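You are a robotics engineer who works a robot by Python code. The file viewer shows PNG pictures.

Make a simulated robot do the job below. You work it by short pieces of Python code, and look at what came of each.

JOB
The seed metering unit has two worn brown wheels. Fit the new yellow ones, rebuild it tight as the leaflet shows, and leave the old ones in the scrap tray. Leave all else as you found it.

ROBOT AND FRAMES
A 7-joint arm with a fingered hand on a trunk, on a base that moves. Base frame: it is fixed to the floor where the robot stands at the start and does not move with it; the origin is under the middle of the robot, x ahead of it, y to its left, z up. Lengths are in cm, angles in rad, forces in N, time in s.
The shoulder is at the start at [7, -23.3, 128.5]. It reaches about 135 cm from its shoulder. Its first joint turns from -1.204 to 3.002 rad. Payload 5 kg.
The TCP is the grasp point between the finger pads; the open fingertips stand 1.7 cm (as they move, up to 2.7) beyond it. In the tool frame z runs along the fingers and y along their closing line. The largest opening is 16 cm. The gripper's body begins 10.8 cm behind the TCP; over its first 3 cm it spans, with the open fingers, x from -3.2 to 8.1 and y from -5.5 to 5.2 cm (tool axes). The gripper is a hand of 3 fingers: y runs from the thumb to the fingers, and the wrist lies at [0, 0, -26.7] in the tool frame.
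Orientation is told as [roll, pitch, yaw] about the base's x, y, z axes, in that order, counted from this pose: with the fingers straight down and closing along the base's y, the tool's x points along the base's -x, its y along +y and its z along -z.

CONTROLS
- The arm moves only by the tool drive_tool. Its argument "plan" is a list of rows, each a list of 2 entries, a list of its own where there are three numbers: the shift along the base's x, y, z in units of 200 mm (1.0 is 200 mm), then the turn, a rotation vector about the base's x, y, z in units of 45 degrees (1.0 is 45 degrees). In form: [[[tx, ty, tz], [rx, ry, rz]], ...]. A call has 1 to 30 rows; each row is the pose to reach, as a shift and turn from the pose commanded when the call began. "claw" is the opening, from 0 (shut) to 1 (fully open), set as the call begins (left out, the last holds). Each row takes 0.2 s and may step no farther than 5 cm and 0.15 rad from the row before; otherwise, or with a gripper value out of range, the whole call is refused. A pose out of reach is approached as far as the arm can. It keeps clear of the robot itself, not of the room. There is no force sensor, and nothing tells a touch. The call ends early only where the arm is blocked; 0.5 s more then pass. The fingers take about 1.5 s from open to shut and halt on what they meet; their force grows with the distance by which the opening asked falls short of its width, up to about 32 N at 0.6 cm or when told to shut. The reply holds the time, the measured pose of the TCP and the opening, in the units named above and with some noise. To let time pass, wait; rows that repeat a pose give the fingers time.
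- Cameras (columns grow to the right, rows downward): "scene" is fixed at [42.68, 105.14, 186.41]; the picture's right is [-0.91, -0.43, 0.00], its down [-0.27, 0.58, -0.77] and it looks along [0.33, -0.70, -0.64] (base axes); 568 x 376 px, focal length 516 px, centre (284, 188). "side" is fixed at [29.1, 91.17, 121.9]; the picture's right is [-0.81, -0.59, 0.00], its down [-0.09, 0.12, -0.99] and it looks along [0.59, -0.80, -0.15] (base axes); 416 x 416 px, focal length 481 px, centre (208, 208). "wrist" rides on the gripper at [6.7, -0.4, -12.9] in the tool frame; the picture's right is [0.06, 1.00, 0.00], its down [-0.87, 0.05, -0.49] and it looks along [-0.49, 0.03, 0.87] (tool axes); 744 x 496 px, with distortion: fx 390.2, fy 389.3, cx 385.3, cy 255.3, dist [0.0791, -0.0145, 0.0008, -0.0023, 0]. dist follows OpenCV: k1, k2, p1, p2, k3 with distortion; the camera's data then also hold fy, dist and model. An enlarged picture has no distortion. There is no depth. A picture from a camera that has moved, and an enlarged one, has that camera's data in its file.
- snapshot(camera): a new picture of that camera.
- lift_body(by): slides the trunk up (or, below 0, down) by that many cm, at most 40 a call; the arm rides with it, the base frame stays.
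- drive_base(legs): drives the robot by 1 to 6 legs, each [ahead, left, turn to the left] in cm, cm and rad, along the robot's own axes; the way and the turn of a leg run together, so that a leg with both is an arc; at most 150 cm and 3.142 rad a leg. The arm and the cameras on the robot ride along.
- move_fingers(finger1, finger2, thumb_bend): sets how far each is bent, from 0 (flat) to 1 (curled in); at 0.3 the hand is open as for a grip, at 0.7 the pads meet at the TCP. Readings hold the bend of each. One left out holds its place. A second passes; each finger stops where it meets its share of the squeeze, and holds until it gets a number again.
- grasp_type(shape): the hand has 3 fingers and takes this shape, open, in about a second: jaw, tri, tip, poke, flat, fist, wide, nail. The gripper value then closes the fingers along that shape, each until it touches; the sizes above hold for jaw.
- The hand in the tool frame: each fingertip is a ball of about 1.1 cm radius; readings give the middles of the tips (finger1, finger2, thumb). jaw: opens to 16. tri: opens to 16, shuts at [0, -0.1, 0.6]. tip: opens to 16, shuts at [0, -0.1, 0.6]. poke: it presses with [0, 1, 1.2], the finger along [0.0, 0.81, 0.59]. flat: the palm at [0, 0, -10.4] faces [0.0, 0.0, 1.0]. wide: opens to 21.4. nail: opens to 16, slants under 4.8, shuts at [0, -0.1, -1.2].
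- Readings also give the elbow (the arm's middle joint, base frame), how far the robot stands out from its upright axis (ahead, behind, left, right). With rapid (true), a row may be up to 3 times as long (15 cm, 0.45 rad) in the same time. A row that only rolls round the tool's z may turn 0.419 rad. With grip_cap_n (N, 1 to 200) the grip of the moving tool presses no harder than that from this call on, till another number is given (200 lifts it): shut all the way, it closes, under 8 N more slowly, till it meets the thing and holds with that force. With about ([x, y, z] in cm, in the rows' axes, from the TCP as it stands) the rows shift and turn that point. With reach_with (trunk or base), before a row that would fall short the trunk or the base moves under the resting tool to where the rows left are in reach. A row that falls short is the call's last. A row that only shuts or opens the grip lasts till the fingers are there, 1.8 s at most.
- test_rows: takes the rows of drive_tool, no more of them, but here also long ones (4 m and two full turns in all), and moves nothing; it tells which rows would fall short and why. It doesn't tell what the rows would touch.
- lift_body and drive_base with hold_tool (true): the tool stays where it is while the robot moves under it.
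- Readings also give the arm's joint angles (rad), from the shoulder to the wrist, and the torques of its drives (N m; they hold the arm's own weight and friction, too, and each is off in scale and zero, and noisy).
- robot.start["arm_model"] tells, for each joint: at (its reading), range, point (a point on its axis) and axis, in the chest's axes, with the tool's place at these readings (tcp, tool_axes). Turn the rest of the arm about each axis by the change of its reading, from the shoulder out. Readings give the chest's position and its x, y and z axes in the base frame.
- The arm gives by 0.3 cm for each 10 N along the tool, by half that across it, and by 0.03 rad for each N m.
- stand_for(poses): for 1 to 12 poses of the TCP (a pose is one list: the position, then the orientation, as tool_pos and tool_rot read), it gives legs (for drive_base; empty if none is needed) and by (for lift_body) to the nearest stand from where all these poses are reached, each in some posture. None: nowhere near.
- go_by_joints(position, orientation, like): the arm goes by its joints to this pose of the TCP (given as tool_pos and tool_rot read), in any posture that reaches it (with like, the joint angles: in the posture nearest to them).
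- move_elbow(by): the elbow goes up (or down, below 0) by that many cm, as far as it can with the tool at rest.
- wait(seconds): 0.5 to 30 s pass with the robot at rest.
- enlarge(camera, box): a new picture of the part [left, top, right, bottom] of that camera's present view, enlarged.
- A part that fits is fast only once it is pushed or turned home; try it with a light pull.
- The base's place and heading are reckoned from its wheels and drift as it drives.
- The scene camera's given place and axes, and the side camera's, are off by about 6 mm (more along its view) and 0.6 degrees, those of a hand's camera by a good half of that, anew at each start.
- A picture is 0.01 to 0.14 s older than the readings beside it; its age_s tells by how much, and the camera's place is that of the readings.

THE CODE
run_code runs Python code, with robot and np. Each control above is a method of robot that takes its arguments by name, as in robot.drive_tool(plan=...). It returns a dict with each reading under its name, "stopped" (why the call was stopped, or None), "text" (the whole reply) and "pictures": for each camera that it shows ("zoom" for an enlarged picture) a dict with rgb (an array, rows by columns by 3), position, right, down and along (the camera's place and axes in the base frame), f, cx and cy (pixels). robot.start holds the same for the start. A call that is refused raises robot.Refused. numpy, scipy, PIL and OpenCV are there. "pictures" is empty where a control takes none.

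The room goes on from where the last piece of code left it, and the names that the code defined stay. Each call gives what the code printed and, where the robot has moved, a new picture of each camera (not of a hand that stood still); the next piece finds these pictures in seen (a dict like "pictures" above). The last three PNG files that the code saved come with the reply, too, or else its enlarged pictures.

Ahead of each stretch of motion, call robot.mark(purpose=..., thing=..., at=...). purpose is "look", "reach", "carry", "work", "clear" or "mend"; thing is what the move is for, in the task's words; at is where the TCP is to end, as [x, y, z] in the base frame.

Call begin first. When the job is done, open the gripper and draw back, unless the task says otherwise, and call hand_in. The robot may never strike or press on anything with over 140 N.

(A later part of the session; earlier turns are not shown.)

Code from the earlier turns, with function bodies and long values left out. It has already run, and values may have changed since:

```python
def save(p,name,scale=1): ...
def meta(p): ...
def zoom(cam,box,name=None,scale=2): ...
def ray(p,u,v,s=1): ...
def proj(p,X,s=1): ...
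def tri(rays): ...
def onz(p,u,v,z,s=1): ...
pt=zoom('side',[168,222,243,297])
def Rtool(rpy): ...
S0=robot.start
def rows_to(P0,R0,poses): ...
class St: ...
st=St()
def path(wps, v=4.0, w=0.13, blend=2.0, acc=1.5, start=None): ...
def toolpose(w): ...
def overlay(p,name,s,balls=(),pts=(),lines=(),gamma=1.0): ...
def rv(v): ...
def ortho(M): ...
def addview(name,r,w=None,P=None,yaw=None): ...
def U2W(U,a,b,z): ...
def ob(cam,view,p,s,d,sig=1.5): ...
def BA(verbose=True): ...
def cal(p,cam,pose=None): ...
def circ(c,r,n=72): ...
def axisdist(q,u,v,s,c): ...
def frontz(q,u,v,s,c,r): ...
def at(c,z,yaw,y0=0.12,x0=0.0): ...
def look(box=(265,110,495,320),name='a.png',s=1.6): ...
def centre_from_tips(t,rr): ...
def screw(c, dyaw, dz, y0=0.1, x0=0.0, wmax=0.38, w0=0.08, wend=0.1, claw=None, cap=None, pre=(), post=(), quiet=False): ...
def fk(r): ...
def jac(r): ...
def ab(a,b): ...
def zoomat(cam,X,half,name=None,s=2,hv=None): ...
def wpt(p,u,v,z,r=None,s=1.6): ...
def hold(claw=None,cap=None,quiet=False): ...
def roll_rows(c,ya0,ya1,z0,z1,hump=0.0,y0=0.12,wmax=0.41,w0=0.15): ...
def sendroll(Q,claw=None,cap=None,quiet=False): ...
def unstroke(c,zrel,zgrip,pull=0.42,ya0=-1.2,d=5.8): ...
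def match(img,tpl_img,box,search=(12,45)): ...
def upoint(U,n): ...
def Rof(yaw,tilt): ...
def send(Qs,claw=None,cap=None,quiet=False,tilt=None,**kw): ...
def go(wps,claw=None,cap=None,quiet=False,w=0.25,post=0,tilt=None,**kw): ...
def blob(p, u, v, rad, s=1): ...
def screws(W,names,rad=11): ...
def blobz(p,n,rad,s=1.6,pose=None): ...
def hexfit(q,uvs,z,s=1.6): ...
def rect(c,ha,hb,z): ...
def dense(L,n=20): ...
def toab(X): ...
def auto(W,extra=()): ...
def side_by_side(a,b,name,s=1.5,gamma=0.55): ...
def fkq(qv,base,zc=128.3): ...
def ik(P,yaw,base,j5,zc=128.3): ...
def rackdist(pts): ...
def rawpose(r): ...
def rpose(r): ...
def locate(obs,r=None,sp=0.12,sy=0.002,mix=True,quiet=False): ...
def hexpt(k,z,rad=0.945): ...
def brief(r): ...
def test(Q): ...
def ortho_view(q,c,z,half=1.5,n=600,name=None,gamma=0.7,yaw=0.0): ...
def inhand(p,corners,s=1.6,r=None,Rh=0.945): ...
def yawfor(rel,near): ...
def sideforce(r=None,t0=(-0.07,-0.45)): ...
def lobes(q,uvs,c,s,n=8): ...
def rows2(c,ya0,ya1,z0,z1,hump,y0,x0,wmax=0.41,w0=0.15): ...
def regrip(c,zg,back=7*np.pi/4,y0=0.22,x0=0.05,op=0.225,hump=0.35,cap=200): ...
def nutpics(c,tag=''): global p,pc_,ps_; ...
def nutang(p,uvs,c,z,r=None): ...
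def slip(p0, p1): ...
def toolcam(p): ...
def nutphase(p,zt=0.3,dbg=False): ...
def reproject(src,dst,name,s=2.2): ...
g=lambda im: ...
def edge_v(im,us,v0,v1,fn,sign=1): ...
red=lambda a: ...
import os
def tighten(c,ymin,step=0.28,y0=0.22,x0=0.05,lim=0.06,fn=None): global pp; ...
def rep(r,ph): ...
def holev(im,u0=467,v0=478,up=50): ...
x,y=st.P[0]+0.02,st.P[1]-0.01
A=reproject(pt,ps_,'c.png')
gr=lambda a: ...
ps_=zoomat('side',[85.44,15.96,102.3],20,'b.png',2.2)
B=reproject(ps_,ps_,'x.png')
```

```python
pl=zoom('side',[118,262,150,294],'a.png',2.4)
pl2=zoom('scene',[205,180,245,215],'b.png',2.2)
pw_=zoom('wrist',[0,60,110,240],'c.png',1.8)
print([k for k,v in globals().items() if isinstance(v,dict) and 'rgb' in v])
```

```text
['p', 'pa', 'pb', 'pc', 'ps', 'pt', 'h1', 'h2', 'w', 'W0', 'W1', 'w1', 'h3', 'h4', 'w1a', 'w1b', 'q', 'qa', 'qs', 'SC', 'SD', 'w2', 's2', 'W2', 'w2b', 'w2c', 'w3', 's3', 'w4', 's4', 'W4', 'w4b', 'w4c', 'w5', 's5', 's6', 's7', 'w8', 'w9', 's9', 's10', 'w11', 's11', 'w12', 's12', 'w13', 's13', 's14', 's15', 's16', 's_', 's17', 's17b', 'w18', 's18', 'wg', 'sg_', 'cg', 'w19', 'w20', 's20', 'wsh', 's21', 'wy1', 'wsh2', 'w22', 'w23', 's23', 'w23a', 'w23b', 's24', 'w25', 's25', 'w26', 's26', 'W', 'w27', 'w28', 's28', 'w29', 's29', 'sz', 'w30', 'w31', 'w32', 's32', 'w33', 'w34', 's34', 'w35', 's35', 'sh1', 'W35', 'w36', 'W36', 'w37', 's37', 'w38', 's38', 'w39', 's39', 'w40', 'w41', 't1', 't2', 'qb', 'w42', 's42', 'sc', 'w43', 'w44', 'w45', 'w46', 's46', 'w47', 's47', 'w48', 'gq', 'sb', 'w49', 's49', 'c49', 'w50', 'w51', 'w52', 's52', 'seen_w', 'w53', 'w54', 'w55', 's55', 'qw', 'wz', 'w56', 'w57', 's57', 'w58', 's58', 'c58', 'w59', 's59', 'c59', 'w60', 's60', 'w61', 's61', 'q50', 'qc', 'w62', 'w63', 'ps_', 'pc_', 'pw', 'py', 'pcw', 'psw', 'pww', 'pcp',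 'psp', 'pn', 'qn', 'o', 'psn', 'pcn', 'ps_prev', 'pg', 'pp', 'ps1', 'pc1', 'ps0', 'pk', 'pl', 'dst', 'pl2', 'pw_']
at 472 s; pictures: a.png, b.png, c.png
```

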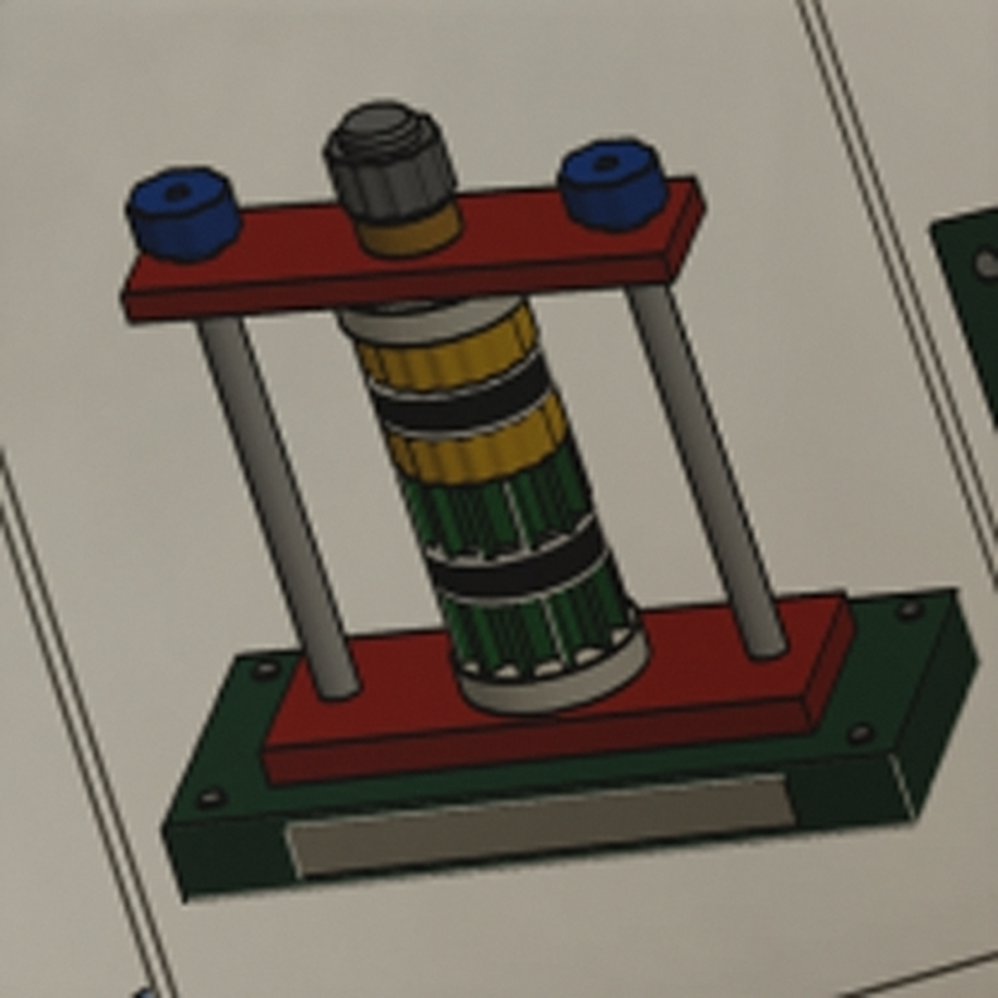

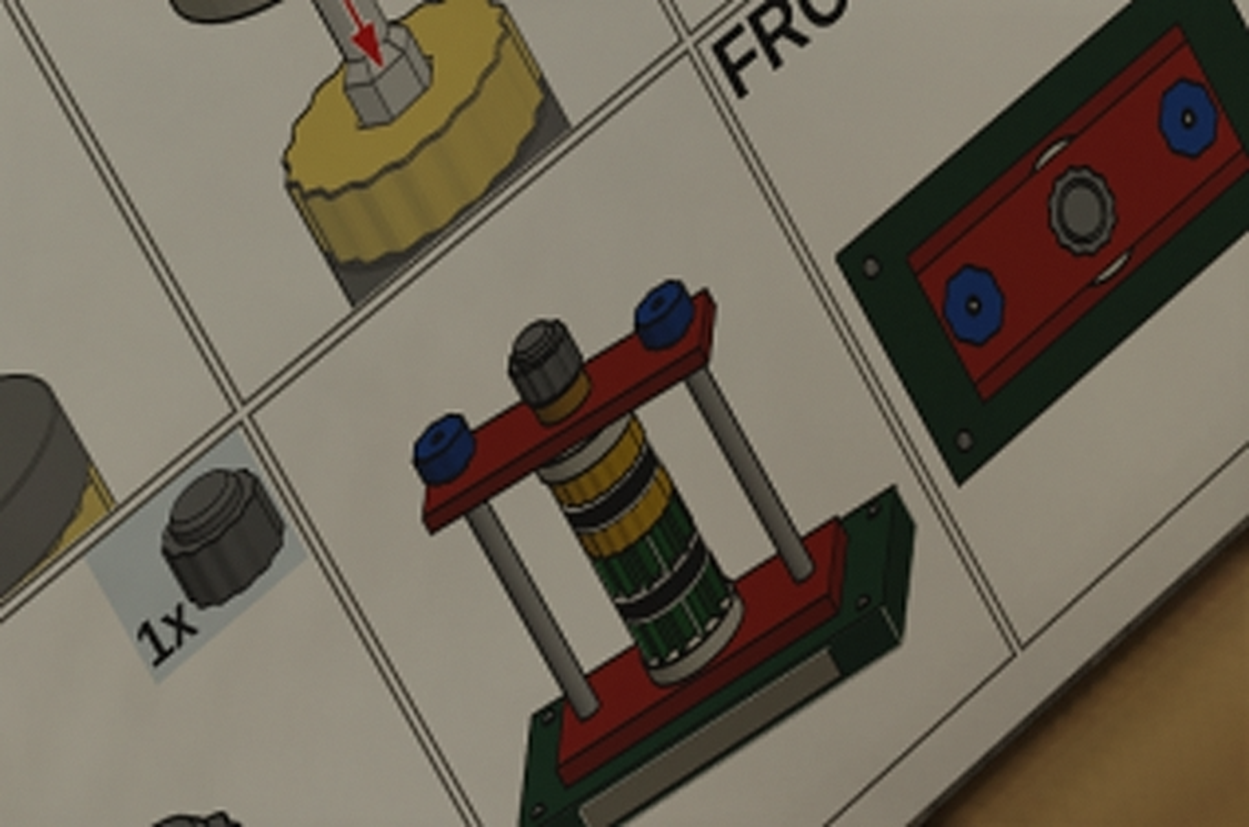

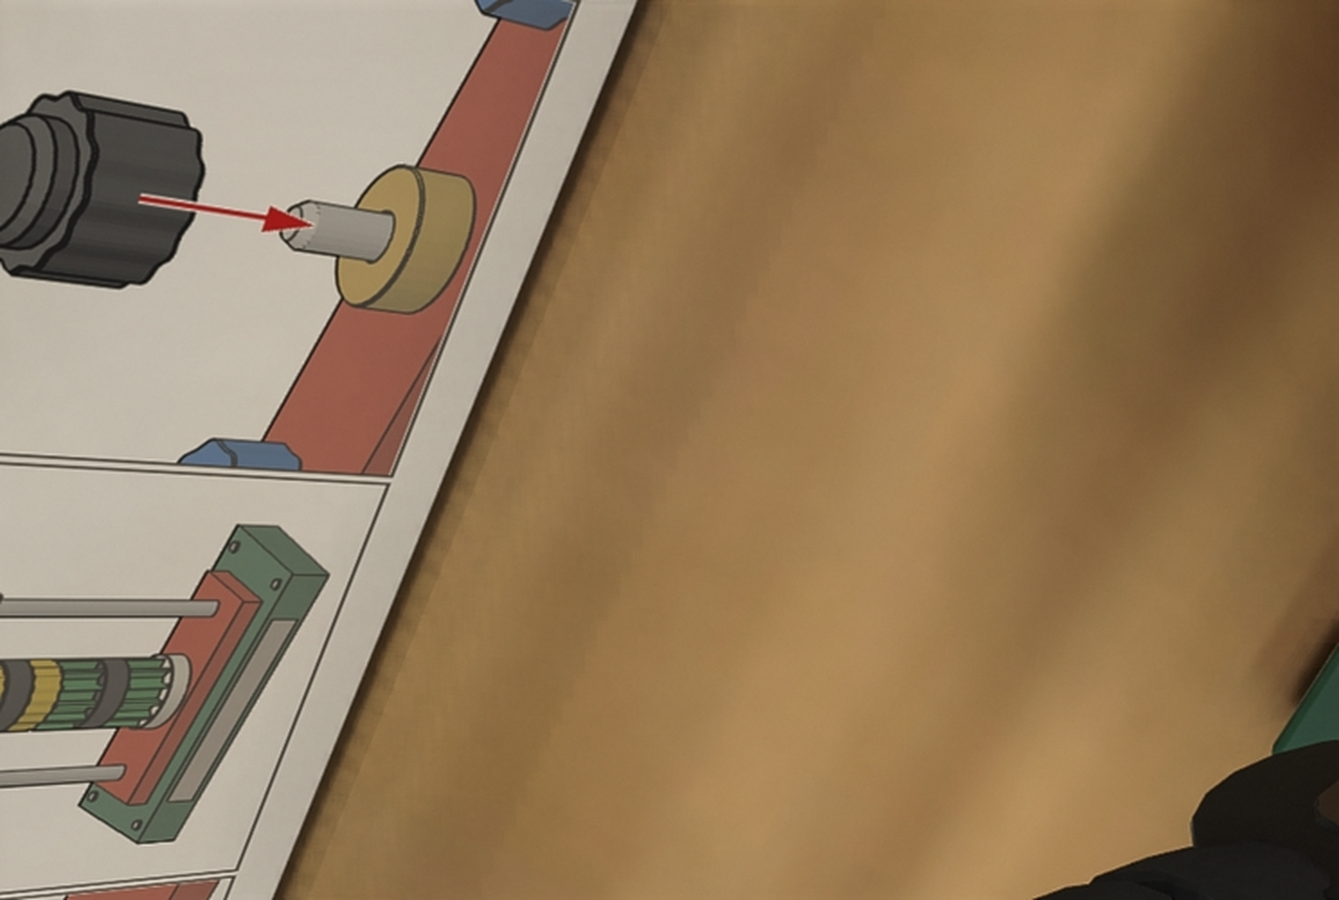

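```python
import inspect
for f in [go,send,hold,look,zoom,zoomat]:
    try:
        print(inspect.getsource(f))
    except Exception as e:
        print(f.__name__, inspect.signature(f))
print(vars(st) if hasattr(st,'__dict__') else st)
r=robot.snapshot(camera='scene')
print(r['text'][:1500])
from PIL import Image
Image.fromarray(r['pictures']['scene']['rgb']).resize((1136,752)).save('a.png')
zoomat('side',[85.44,15.96,102.3],20,'b.png',2.2)
```

```text
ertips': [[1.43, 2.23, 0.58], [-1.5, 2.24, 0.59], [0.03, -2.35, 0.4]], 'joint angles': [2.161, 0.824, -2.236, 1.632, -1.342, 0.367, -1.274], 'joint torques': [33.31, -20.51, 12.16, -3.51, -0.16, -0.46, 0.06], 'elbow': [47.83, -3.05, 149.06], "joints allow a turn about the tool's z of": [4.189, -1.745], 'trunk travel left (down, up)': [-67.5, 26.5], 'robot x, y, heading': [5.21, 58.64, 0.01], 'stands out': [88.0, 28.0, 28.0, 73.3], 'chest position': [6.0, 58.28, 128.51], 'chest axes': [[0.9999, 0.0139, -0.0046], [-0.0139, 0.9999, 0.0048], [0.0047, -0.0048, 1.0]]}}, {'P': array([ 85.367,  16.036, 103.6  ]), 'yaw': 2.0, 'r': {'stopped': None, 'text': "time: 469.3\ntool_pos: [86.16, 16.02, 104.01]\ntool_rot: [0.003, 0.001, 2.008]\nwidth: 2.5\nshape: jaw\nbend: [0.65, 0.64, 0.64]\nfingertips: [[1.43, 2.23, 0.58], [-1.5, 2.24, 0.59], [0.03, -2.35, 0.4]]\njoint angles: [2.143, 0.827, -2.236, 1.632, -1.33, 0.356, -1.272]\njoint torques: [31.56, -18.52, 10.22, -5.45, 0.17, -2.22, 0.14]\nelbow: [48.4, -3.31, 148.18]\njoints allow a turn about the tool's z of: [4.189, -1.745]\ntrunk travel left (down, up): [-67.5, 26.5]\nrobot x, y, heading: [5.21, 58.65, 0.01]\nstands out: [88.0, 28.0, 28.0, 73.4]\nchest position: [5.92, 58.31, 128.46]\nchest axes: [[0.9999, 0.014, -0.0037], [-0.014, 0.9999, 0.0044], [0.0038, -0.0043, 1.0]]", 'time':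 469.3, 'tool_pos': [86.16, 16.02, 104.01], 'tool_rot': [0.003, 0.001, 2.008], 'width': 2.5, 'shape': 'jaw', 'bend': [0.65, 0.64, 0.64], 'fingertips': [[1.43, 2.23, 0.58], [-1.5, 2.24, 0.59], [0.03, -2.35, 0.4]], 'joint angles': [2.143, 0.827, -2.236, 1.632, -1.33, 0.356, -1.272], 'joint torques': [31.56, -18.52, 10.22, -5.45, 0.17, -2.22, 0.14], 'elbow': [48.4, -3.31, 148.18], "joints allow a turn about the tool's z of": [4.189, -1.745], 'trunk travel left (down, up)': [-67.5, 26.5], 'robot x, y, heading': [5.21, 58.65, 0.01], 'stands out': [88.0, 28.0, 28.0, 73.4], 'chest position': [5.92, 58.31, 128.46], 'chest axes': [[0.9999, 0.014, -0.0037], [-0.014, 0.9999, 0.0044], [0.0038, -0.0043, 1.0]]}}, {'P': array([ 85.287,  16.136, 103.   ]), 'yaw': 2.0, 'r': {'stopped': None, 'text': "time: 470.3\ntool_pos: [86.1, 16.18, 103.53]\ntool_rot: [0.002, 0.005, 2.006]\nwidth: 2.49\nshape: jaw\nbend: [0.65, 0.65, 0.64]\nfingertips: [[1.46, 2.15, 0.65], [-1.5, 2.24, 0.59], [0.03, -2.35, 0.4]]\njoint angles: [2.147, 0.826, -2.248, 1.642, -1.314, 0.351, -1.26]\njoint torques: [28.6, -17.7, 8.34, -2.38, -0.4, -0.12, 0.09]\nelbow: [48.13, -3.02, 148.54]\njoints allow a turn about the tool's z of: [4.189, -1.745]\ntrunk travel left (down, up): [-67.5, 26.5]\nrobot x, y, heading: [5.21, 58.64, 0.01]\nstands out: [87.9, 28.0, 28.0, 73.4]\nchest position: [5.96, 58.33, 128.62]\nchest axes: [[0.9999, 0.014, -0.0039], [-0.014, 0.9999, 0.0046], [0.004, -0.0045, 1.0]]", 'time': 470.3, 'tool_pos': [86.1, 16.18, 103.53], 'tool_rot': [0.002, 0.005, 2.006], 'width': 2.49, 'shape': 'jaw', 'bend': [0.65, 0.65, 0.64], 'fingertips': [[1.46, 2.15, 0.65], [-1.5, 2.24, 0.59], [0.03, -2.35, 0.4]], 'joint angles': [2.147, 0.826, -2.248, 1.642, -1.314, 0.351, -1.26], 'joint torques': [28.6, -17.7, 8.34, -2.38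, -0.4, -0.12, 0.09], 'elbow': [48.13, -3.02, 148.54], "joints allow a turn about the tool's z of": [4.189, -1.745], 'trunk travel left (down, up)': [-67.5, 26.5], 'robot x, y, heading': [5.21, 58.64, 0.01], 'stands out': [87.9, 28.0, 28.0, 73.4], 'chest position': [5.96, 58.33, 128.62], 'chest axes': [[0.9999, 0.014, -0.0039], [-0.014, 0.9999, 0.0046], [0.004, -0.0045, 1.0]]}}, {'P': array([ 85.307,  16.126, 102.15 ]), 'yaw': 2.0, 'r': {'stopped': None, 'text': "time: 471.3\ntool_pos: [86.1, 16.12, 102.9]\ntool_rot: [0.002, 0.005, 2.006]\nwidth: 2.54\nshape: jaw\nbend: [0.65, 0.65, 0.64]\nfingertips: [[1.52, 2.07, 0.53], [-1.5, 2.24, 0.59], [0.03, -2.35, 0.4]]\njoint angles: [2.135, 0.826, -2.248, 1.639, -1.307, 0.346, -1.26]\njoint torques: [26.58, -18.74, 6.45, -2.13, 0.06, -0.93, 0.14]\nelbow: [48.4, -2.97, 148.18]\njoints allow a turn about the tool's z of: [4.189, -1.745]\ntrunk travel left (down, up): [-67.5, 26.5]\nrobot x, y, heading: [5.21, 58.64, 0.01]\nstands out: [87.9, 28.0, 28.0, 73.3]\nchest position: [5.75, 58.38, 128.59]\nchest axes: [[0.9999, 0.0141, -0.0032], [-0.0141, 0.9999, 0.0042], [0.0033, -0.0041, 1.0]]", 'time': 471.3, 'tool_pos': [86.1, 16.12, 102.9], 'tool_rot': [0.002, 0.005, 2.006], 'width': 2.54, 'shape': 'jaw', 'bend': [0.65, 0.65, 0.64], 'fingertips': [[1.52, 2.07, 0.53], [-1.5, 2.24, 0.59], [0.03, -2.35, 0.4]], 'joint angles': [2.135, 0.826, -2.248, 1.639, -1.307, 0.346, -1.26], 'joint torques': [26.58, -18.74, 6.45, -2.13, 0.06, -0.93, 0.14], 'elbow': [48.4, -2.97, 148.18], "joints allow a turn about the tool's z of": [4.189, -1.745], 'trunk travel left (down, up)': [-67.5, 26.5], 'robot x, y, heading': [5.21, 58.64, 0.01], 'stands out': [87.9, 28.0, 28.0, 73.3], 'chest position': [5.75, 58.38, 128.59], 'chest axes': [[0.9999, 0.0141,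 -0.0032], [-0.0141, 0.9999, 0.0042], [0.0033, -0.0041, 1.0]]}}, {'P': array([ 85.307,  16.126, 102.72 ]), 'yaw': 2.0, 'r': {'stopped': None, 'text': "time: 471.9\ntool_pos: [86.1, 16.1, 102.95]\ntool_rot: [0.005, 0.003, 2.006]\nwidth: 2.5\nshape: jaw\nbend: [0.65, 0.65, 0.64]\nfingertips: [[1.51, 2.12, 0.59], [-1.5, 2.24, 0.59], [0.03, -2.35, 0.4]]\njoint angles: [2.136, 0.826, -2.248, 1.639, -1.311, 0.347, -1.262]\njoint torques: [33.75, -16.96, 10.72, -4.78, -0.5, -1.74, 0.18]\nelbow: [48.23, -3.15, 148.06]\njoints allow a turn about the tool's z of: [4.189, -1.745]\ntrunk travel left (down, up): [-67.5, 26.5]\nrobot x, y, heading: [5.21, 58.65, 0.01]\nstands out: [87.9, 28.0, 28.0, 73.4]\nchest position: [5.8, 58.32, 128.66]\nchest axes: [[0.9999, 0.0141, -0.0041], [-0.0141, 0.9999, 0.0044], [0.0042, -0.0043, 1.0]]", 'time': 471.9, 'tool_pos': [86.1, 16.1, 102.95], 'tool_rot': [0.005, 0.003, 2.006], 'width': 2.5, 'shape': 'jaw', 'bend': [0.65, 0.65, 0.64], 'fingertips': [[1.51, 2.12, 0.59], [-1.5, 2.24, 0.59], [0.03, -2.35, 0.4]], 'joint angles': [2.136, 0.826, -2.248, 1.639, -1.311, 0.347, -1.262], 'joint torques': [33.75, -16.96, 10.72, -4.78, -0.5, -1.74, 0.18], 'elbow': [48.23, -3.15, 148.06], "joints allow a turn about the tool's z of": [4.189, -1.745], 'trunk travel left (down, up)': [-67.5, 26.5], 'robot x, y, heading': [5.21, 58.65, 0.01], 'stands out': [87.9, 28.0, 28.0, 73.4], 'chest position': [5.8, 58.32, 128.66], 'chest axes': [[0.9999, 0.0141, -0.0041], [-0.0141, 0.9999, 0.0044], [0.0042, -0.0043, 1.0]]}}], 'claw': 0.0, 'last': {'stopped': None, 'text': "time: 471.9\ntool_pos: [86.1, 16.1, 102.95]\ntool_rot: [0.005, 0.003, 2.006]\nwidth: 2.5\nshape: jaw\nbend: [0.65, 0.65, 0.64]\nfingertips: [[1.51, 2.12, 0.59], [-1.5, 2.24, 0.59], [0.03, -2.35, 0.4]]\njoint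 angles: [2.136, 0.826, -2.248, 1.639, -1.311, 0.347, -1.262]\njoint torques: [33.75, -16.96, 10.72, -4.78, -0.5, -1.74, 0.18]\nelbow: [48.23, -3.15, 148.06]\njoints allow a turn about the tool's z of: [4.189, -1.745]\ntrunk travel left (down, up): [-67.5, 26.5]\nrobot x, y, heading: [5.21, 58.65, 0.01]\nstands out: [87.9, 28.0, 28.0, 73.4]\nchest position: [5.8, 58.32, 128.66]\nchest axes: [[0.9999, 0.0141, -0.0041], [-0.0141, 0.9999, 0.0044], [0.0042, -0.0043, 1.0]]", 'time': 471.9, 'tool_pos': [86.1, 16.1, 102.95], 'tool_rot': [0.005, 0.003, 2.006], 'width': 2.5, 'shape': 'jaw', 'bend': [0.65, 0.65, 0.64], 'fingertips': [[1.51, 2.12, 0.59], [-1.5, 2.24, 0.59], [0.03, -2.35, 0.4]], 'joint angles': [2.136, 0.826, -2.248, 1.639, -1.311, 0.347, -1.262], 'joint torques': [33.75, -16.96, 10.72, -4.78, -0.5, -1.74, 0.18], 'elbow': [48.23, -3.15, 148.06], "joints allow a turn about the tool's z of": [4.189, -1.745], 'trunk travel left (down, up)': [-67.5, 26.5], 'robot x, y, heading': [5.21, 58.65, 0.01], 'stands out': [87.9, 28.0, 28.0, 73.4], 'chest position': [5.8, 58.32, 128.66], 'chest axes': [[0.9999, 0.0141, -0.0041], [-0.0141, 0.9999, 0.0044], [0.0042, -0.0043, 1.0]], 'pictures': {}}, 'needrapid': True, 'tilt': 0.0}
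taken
at 472 s; pictures: a.png, b.png
```

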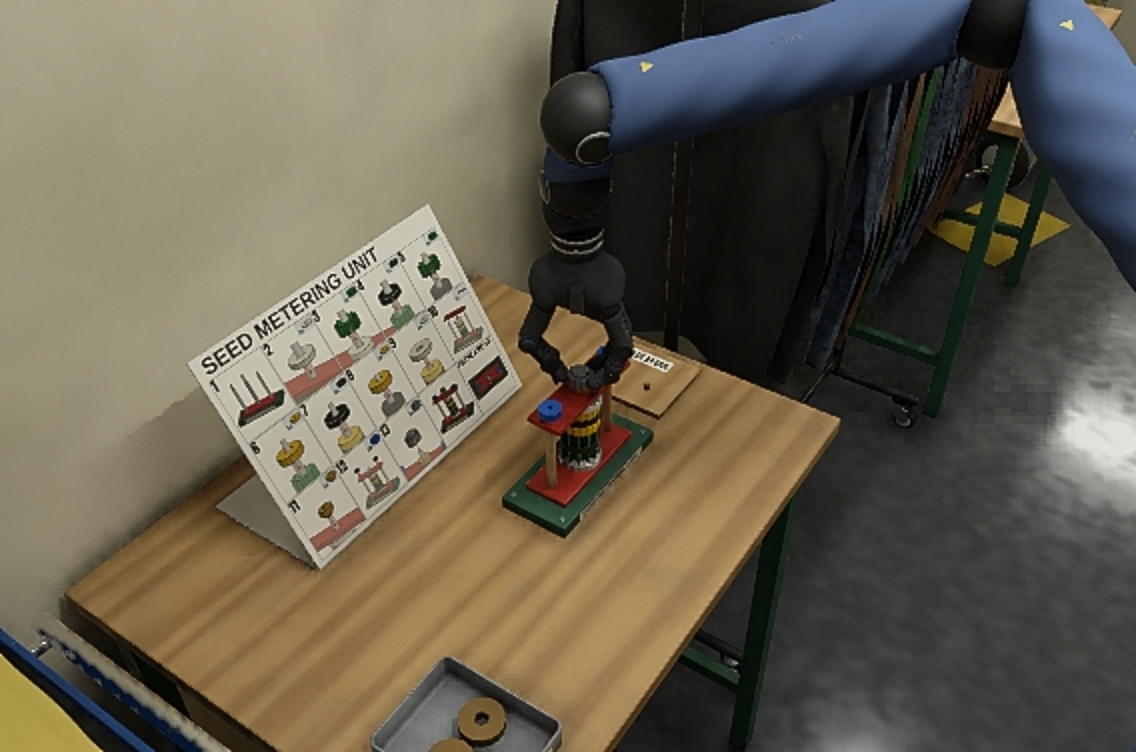

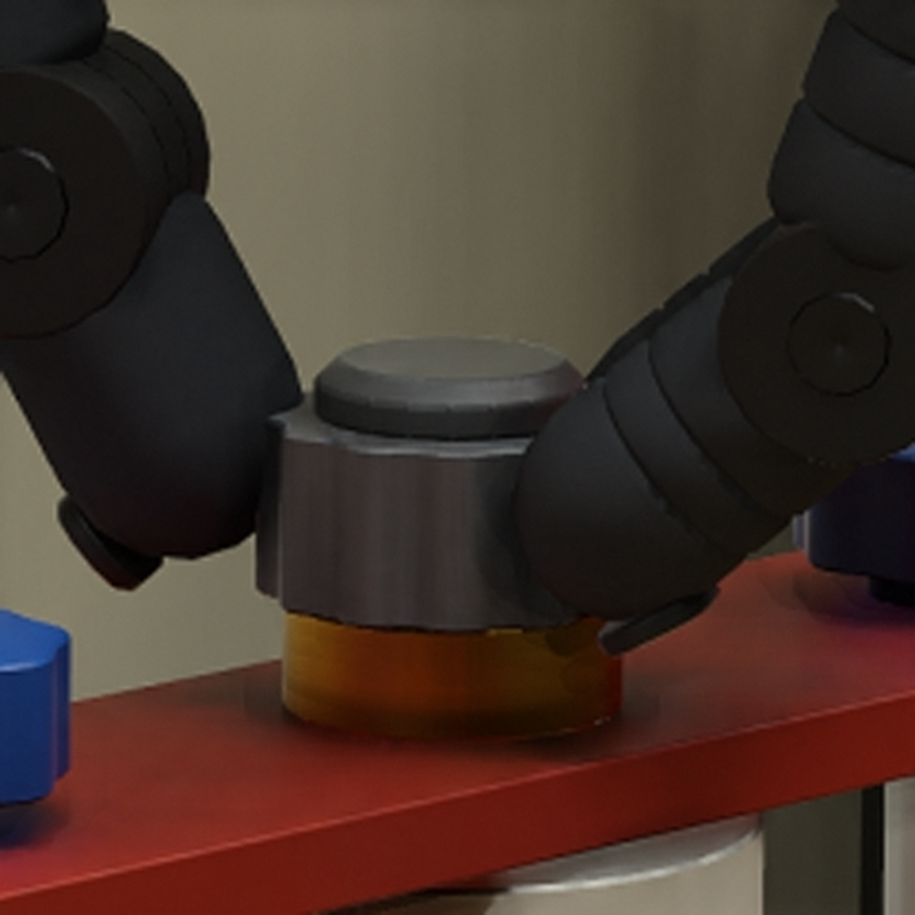

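```python
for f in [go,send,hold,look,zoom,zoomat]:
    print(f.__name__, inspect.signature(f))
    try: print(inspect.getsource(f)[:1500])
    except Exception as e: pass
print(st.P, st.yaw, st.claw)
zoom('scene',[140,175,270,290],'a.png',2)
zoom('scene',[185,195,245,250],'b.png',2)
zoom('scene',[90,95,270,290],'c.png',2)
```

```text
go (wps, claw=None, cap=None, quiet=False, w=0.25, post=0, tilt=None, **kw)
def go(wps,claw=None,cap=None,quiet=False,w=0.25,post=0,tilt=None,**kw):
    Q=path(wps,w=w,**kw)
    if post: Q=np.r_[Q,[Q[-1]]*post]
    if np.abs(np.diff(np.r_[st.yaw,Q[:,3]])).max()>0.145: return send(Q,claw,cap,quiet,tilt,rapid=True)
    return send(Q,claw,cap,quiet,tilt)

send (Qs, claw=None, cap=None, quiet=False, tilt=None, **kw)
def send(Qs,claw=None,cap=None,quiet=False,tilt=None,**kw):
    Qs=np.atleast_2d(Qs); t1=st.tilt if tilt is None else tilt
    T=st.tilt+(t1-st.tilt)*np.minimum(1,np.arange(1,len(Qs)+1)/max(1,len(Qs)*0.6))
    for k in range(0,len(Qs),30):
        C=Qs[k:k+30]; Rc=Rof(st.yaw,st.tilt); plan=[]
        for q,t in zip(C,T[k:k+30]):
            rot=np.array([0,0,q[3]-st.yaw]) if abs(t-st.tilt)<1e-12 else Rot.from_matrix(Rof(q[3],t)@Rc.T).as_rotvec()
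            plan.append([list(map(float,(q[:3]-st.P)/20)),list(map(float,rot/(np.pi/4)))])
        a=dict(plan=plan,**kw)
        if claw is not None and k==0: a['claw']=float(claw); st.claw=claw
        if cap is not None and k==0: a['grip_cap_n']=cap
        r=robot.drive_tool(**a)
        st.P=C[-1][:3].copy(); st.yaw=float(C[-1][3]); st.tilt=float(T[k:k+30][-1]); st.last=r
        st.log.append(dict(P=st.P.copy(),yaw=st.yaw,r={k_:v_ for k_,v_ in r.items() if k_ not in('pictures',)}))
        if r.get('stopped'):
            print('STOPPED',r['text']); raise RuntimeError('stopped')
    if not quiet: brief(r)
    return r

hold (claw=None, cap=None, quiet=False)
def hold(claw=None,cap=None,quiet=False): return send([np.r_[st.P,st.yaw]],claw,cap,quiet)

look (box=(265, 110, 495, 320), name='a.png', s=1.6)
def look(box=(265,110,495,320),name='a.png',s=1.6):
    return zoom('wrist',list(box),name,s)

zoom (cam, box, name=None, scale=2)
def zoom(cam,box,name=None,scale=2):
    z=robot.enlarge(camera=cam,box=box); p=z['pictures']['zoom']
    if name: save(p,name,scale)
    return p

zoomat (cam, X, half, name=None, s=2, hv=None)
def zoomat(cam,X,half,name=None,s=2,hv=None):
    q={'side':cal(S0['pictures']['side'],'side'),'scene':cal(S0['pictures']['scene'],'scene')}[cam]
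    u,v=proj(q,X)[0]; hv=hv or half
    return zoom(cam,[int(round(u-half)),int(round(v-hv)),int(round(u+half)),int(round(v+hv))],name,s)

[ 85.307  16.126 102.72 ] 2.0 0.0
at 472 s; pictures: a.png, b.png, c.png
```

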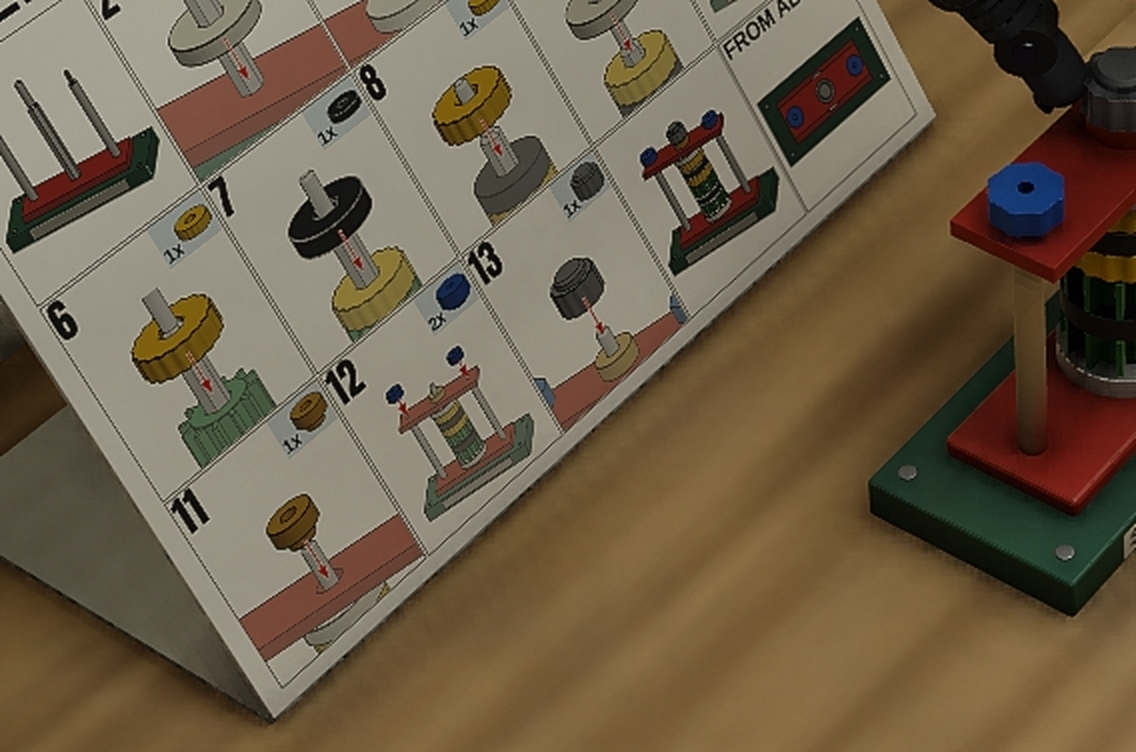

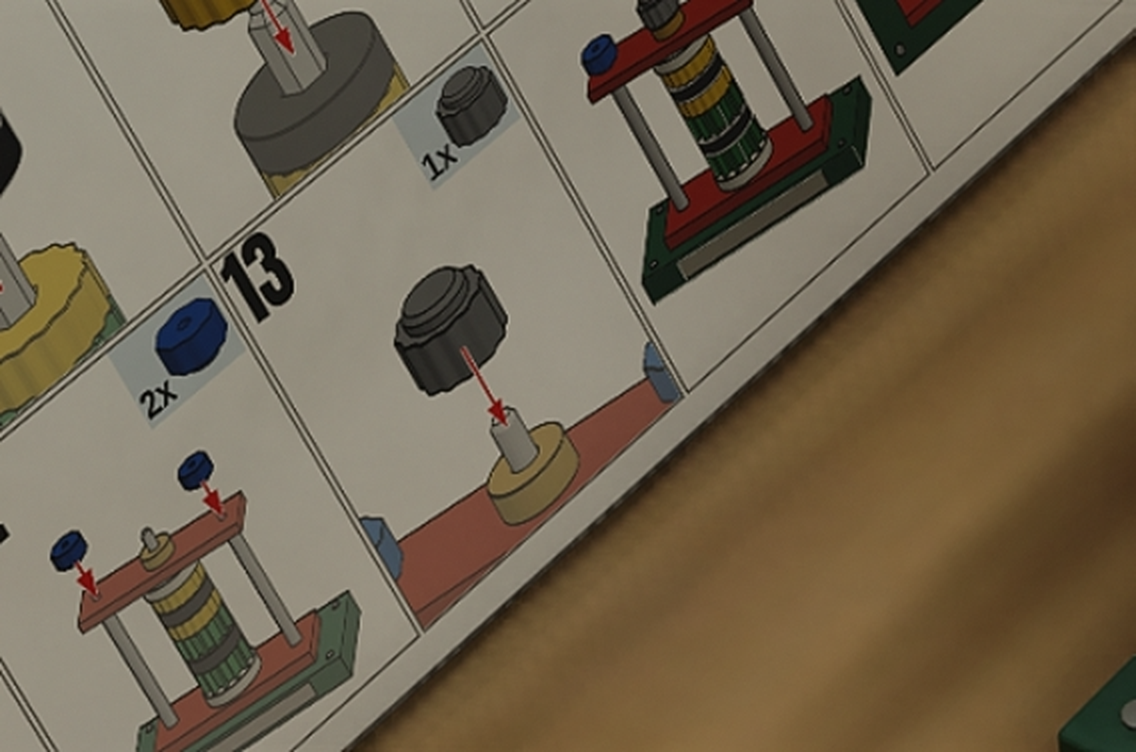

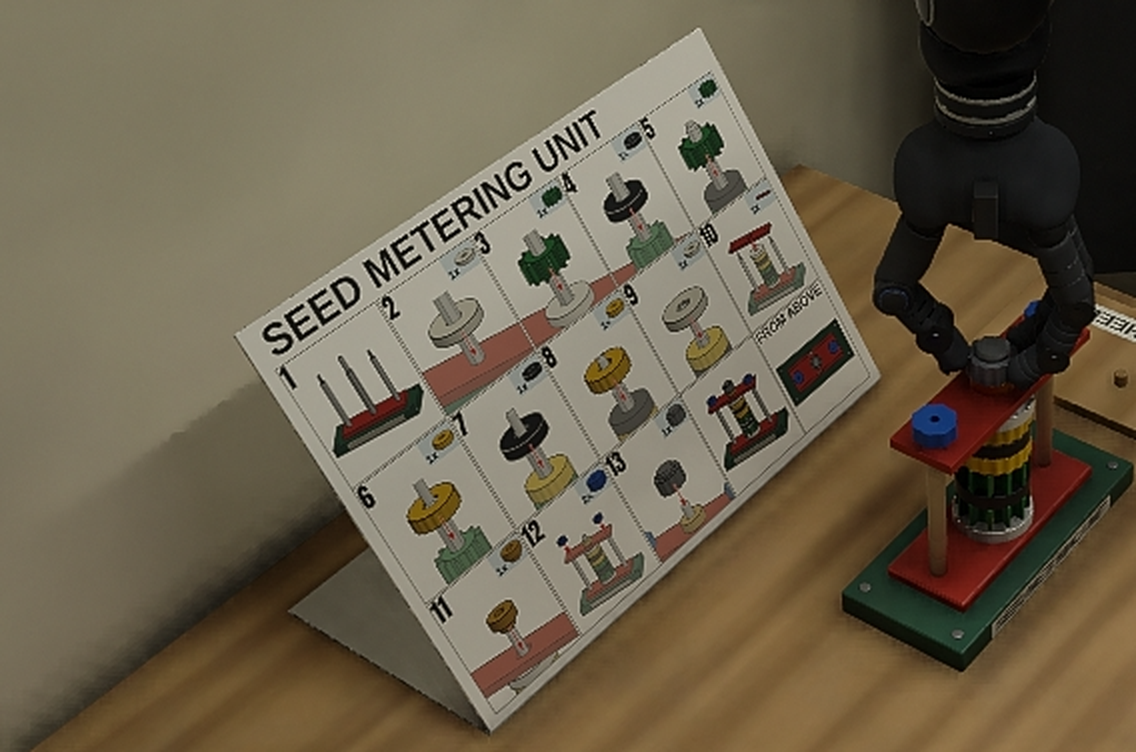

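```python
p0=zoomat('side',[85.44,15.96,102.3],20,'a.png',2.2)
robot.mark(purpose='work',thing='grey knob',at=[85.3,16.1,103.1])
r=send([np.r_[st.P+[0,0,0.36],st.yaw]])
p1=zoomat('side',[85.44,15.96,102.3],20,'b.png',2.2)
def prof(p,u0,u1):
    g=p['rgb'].astype(float).mean(2)[:,u0:u1].mean(1); return g
for p in (p0,p1):
    g=prof(p,195,215); d=np.diff(g); 
    i=np.argmin(d[135:170])+135
    w=-d[i-3:i+4]; w=np.clip(w,0,None)
    print('cap top edge',(np.arange(i-3,i+4)*w).sum()/w.sum()*2.2)
print(r['joint torques'], r['tool_pos'])
```

```text
t 472.4 | cmd [ 85.307  16.126 103.08 ] 2.0 | pos [ 85.62  16.16 102.89] [0.005 0.003 2.002] w 2.49 elbow [48.25, -3.43, 148.32]
  tips [[1.51, 2.12, 0.59], [-1.5, 2.24, 0.59], [0.03, -2.35, 0.4]]
  q [2.138, 0.827, -2.246, 1.642, -1.312, 0.347, -1.26] tq [36.67, -17.76, 13.75, -5.26, -0.82, -1.8, 0.29]
(im, us, v0, v1, fn, sign=1)
cap top edge 335.77500000000003
cap top edge 336.09143835616436
[36.67, -17.76, 13.75, -5.26, -0.82, -1.8, 0.29] [86.2, 16.09, 102.89]
at 472 s; pictures: scene, wrist, side, a.png, b.png
```

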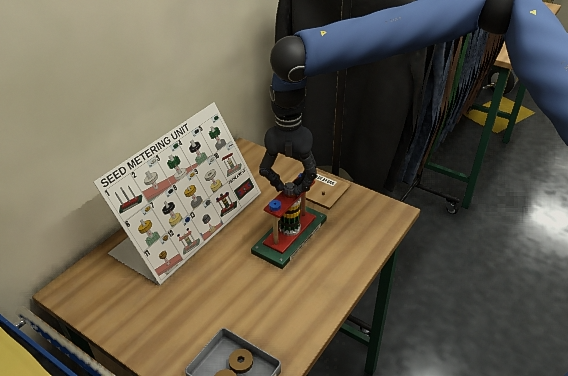

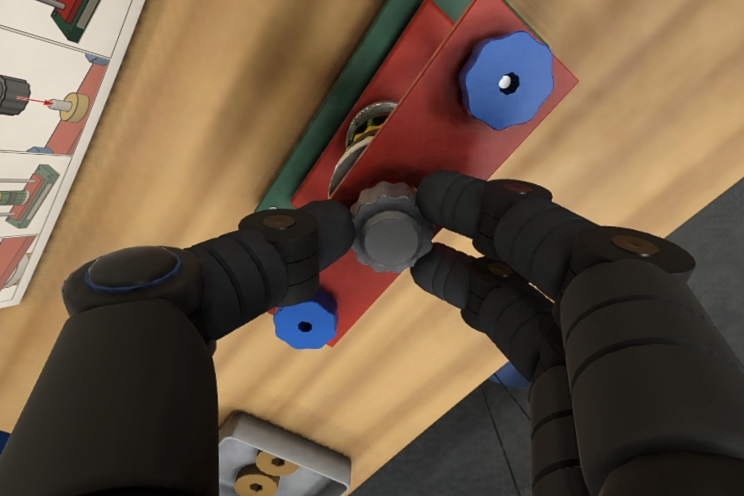

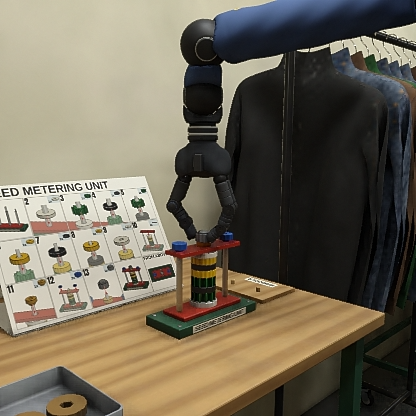

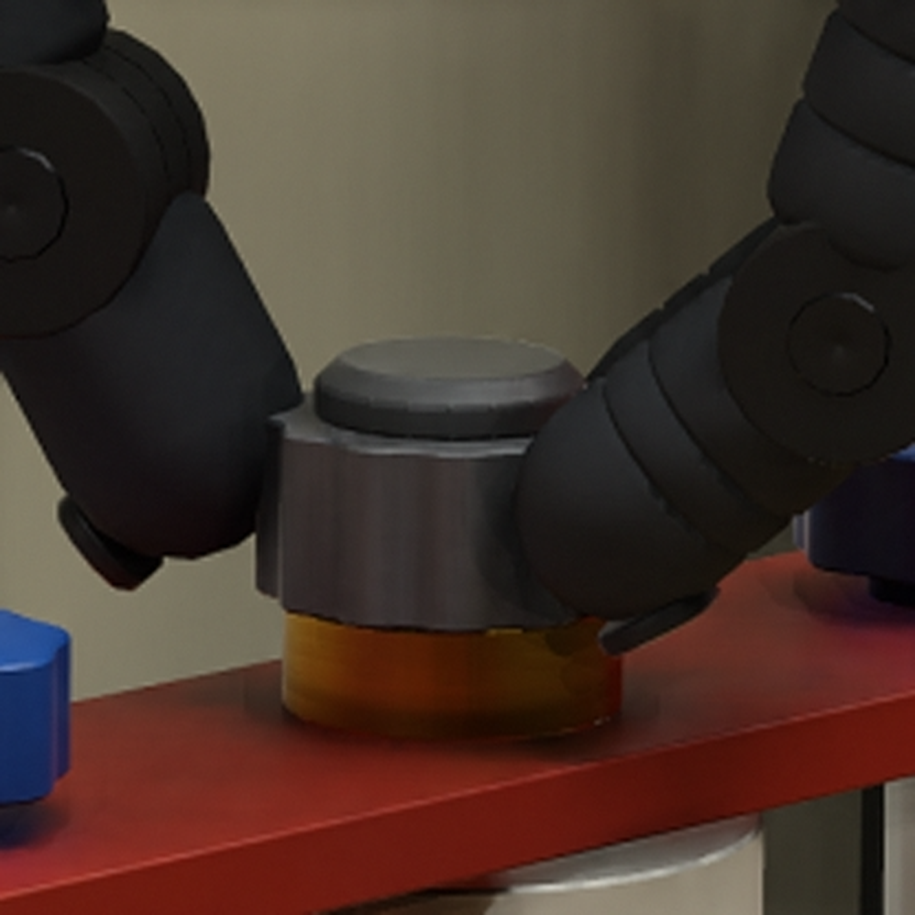

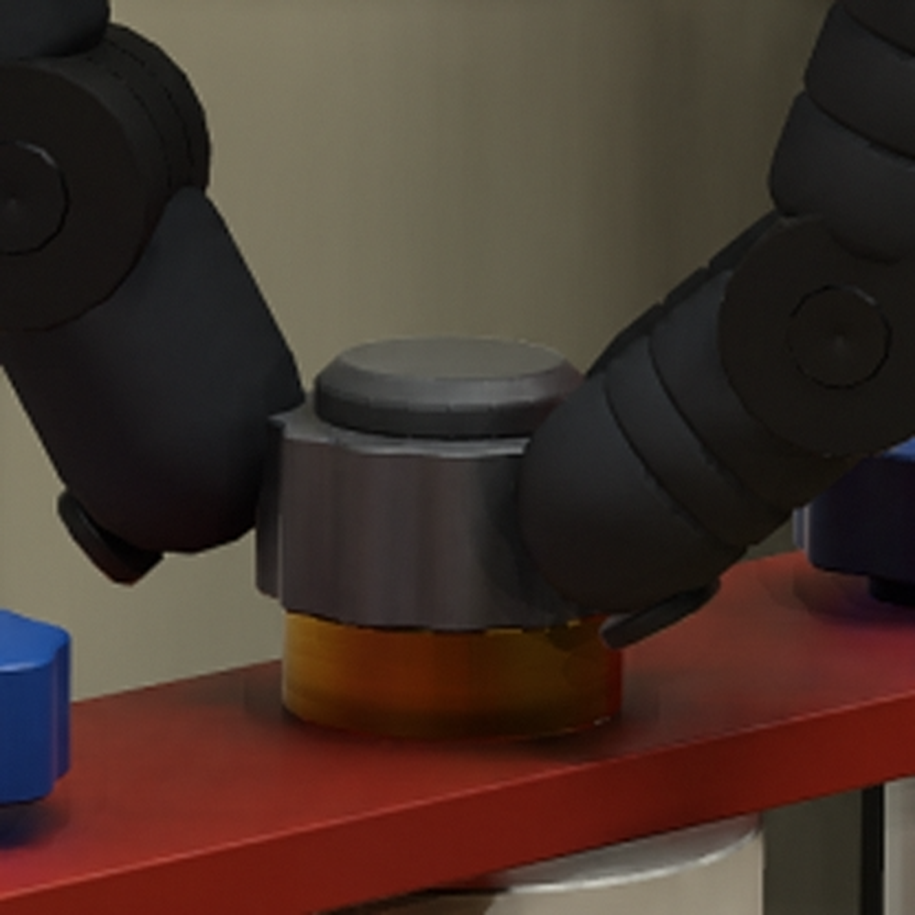

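```python
robot.mark(purpose='clear',thing='grey knob',at=[74,25,117])
hold(claw=0.33,quiet=True)
r=go([(85.3,16.1,108.5,2.0),(74,25,117,2.0)],claw=0.6)
zoomat('side',[85.44,15.96,95.5],52,'a.png',2.2)
zoomat('side',[85.44,15.96,102.3],20,'b.png',2.2)
zoomat('scene',[85.44,15.96,95],48,'c.png',2,hv=44)
```

```text
t 475.6 | cmd [ 74.  25. 117.] 2.0 | pos [ 74.56  25.04 117.15] [0.002 0.005 2.002] w 9.42 elbow [41.84, -2.32, 158.34]
  tips [[1.46, 5.73, 0.64], [-1.58, 5.8, 0.74], [-0.05, -5.99, 0.49]]
  q [2.438, 0.805, -2.262, 1.937, -1.368, 0.513, -1.012] tq [27.01, -24.23, 10.19, -4.91, -0.18, -0.39, 0.16]
at 476 s; pictures: scene, wrist, side, a.png, b.png, c.png
```

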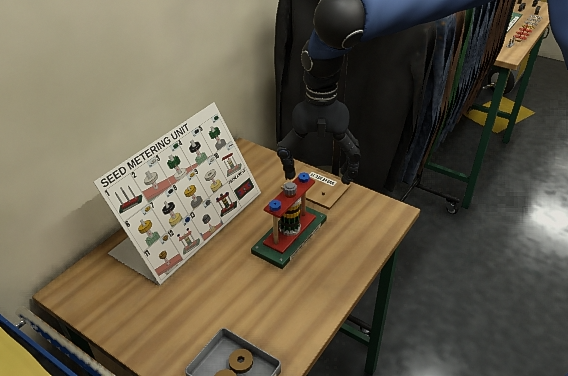

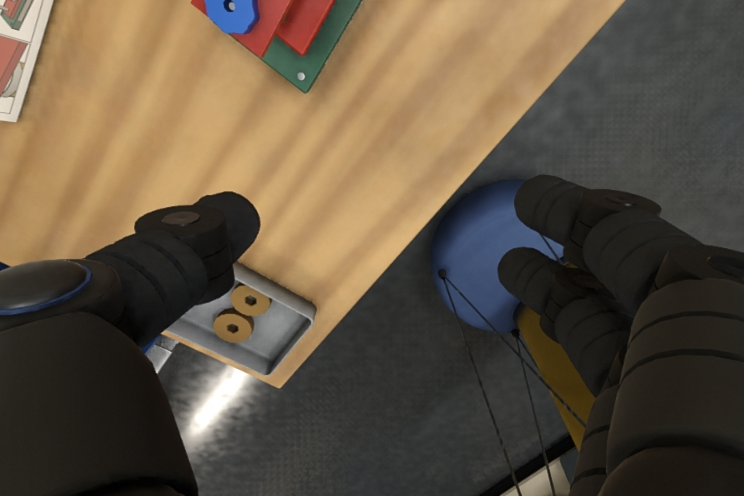

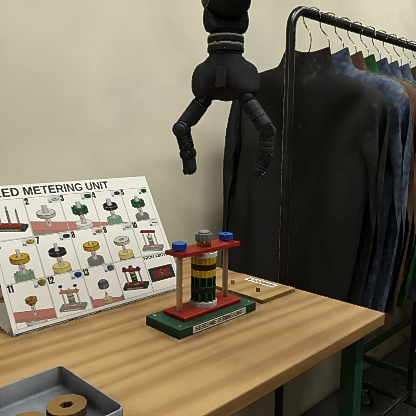

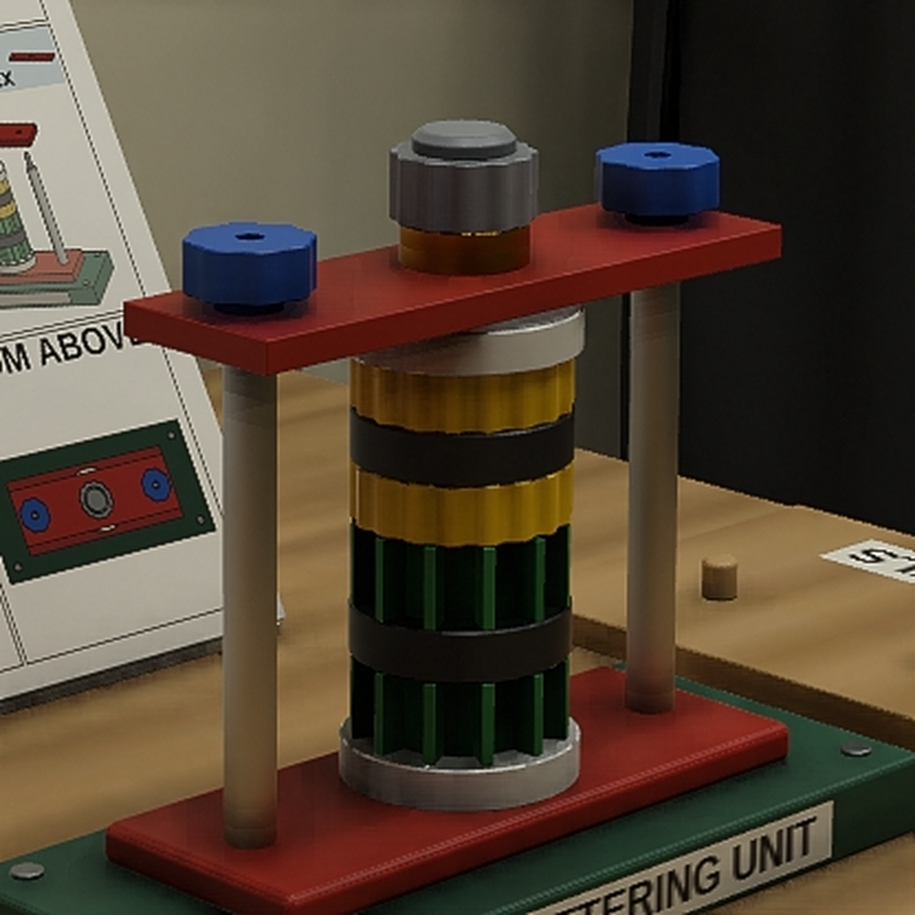

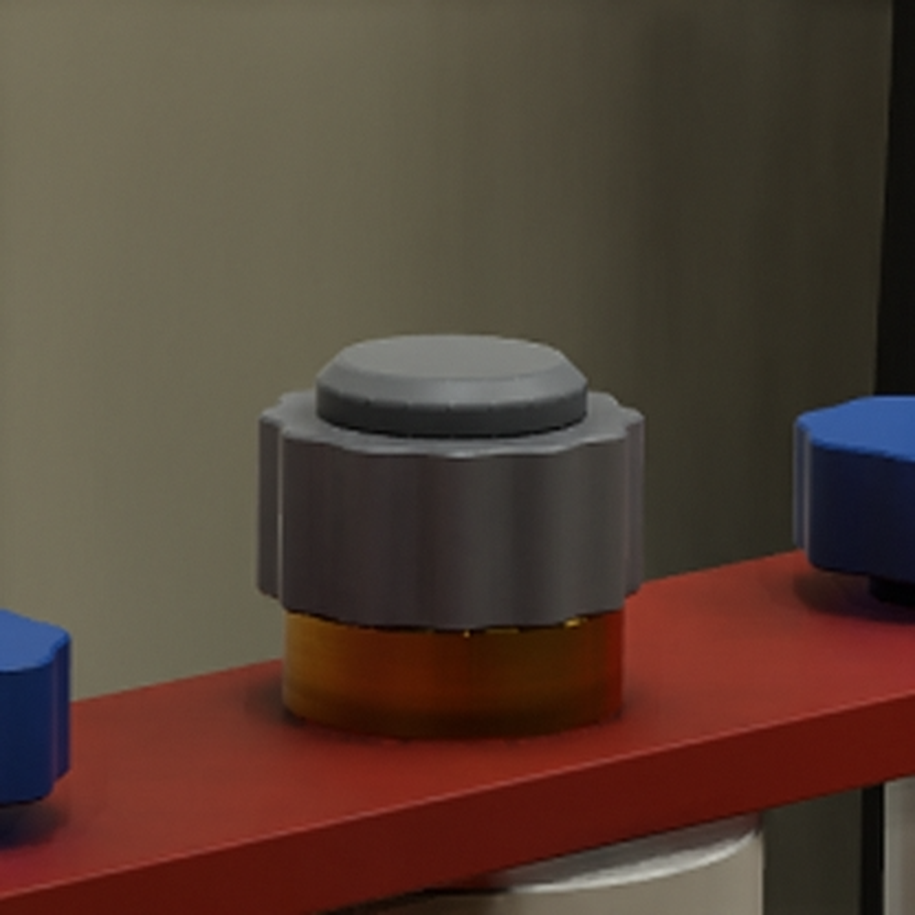

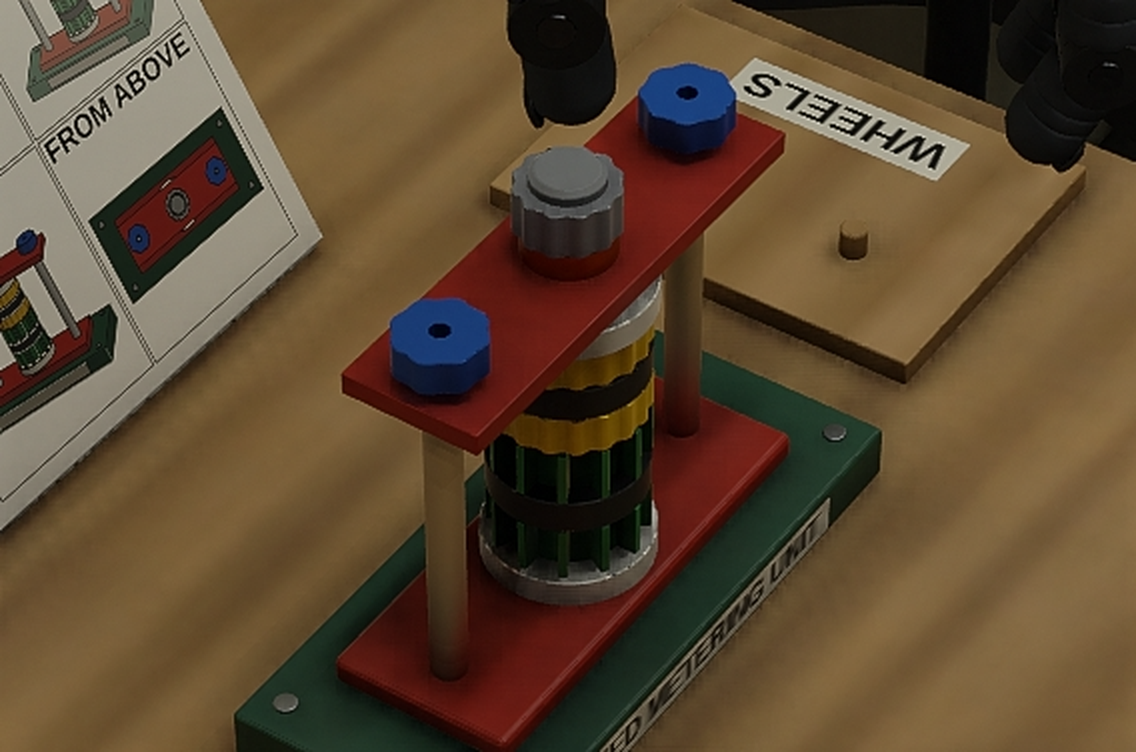

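```python
sc=robot.snapshot(camera='scene')['pictures']['scene']['rgb']; sd=robot.snapshot(camera='side')['pictures']['side']['rgb']
a0=S0['pictures']['scene']['rgb']; b0=S0['pictures']['side']['rgb']
Image.fromarray(np.vstack([a0,sc])).resize((1022,1354),Image.LANCZOS).save('a.png')
Image.fromarray(np.hstack([b0,sd])).resize((1664,832),Image.LANCZOS).save('b.png')
zoom('wrist',[140,240,340,390],'c.png',1.4)
```

```text
at 476 s; pictures: a.png, b.png, c.png
```

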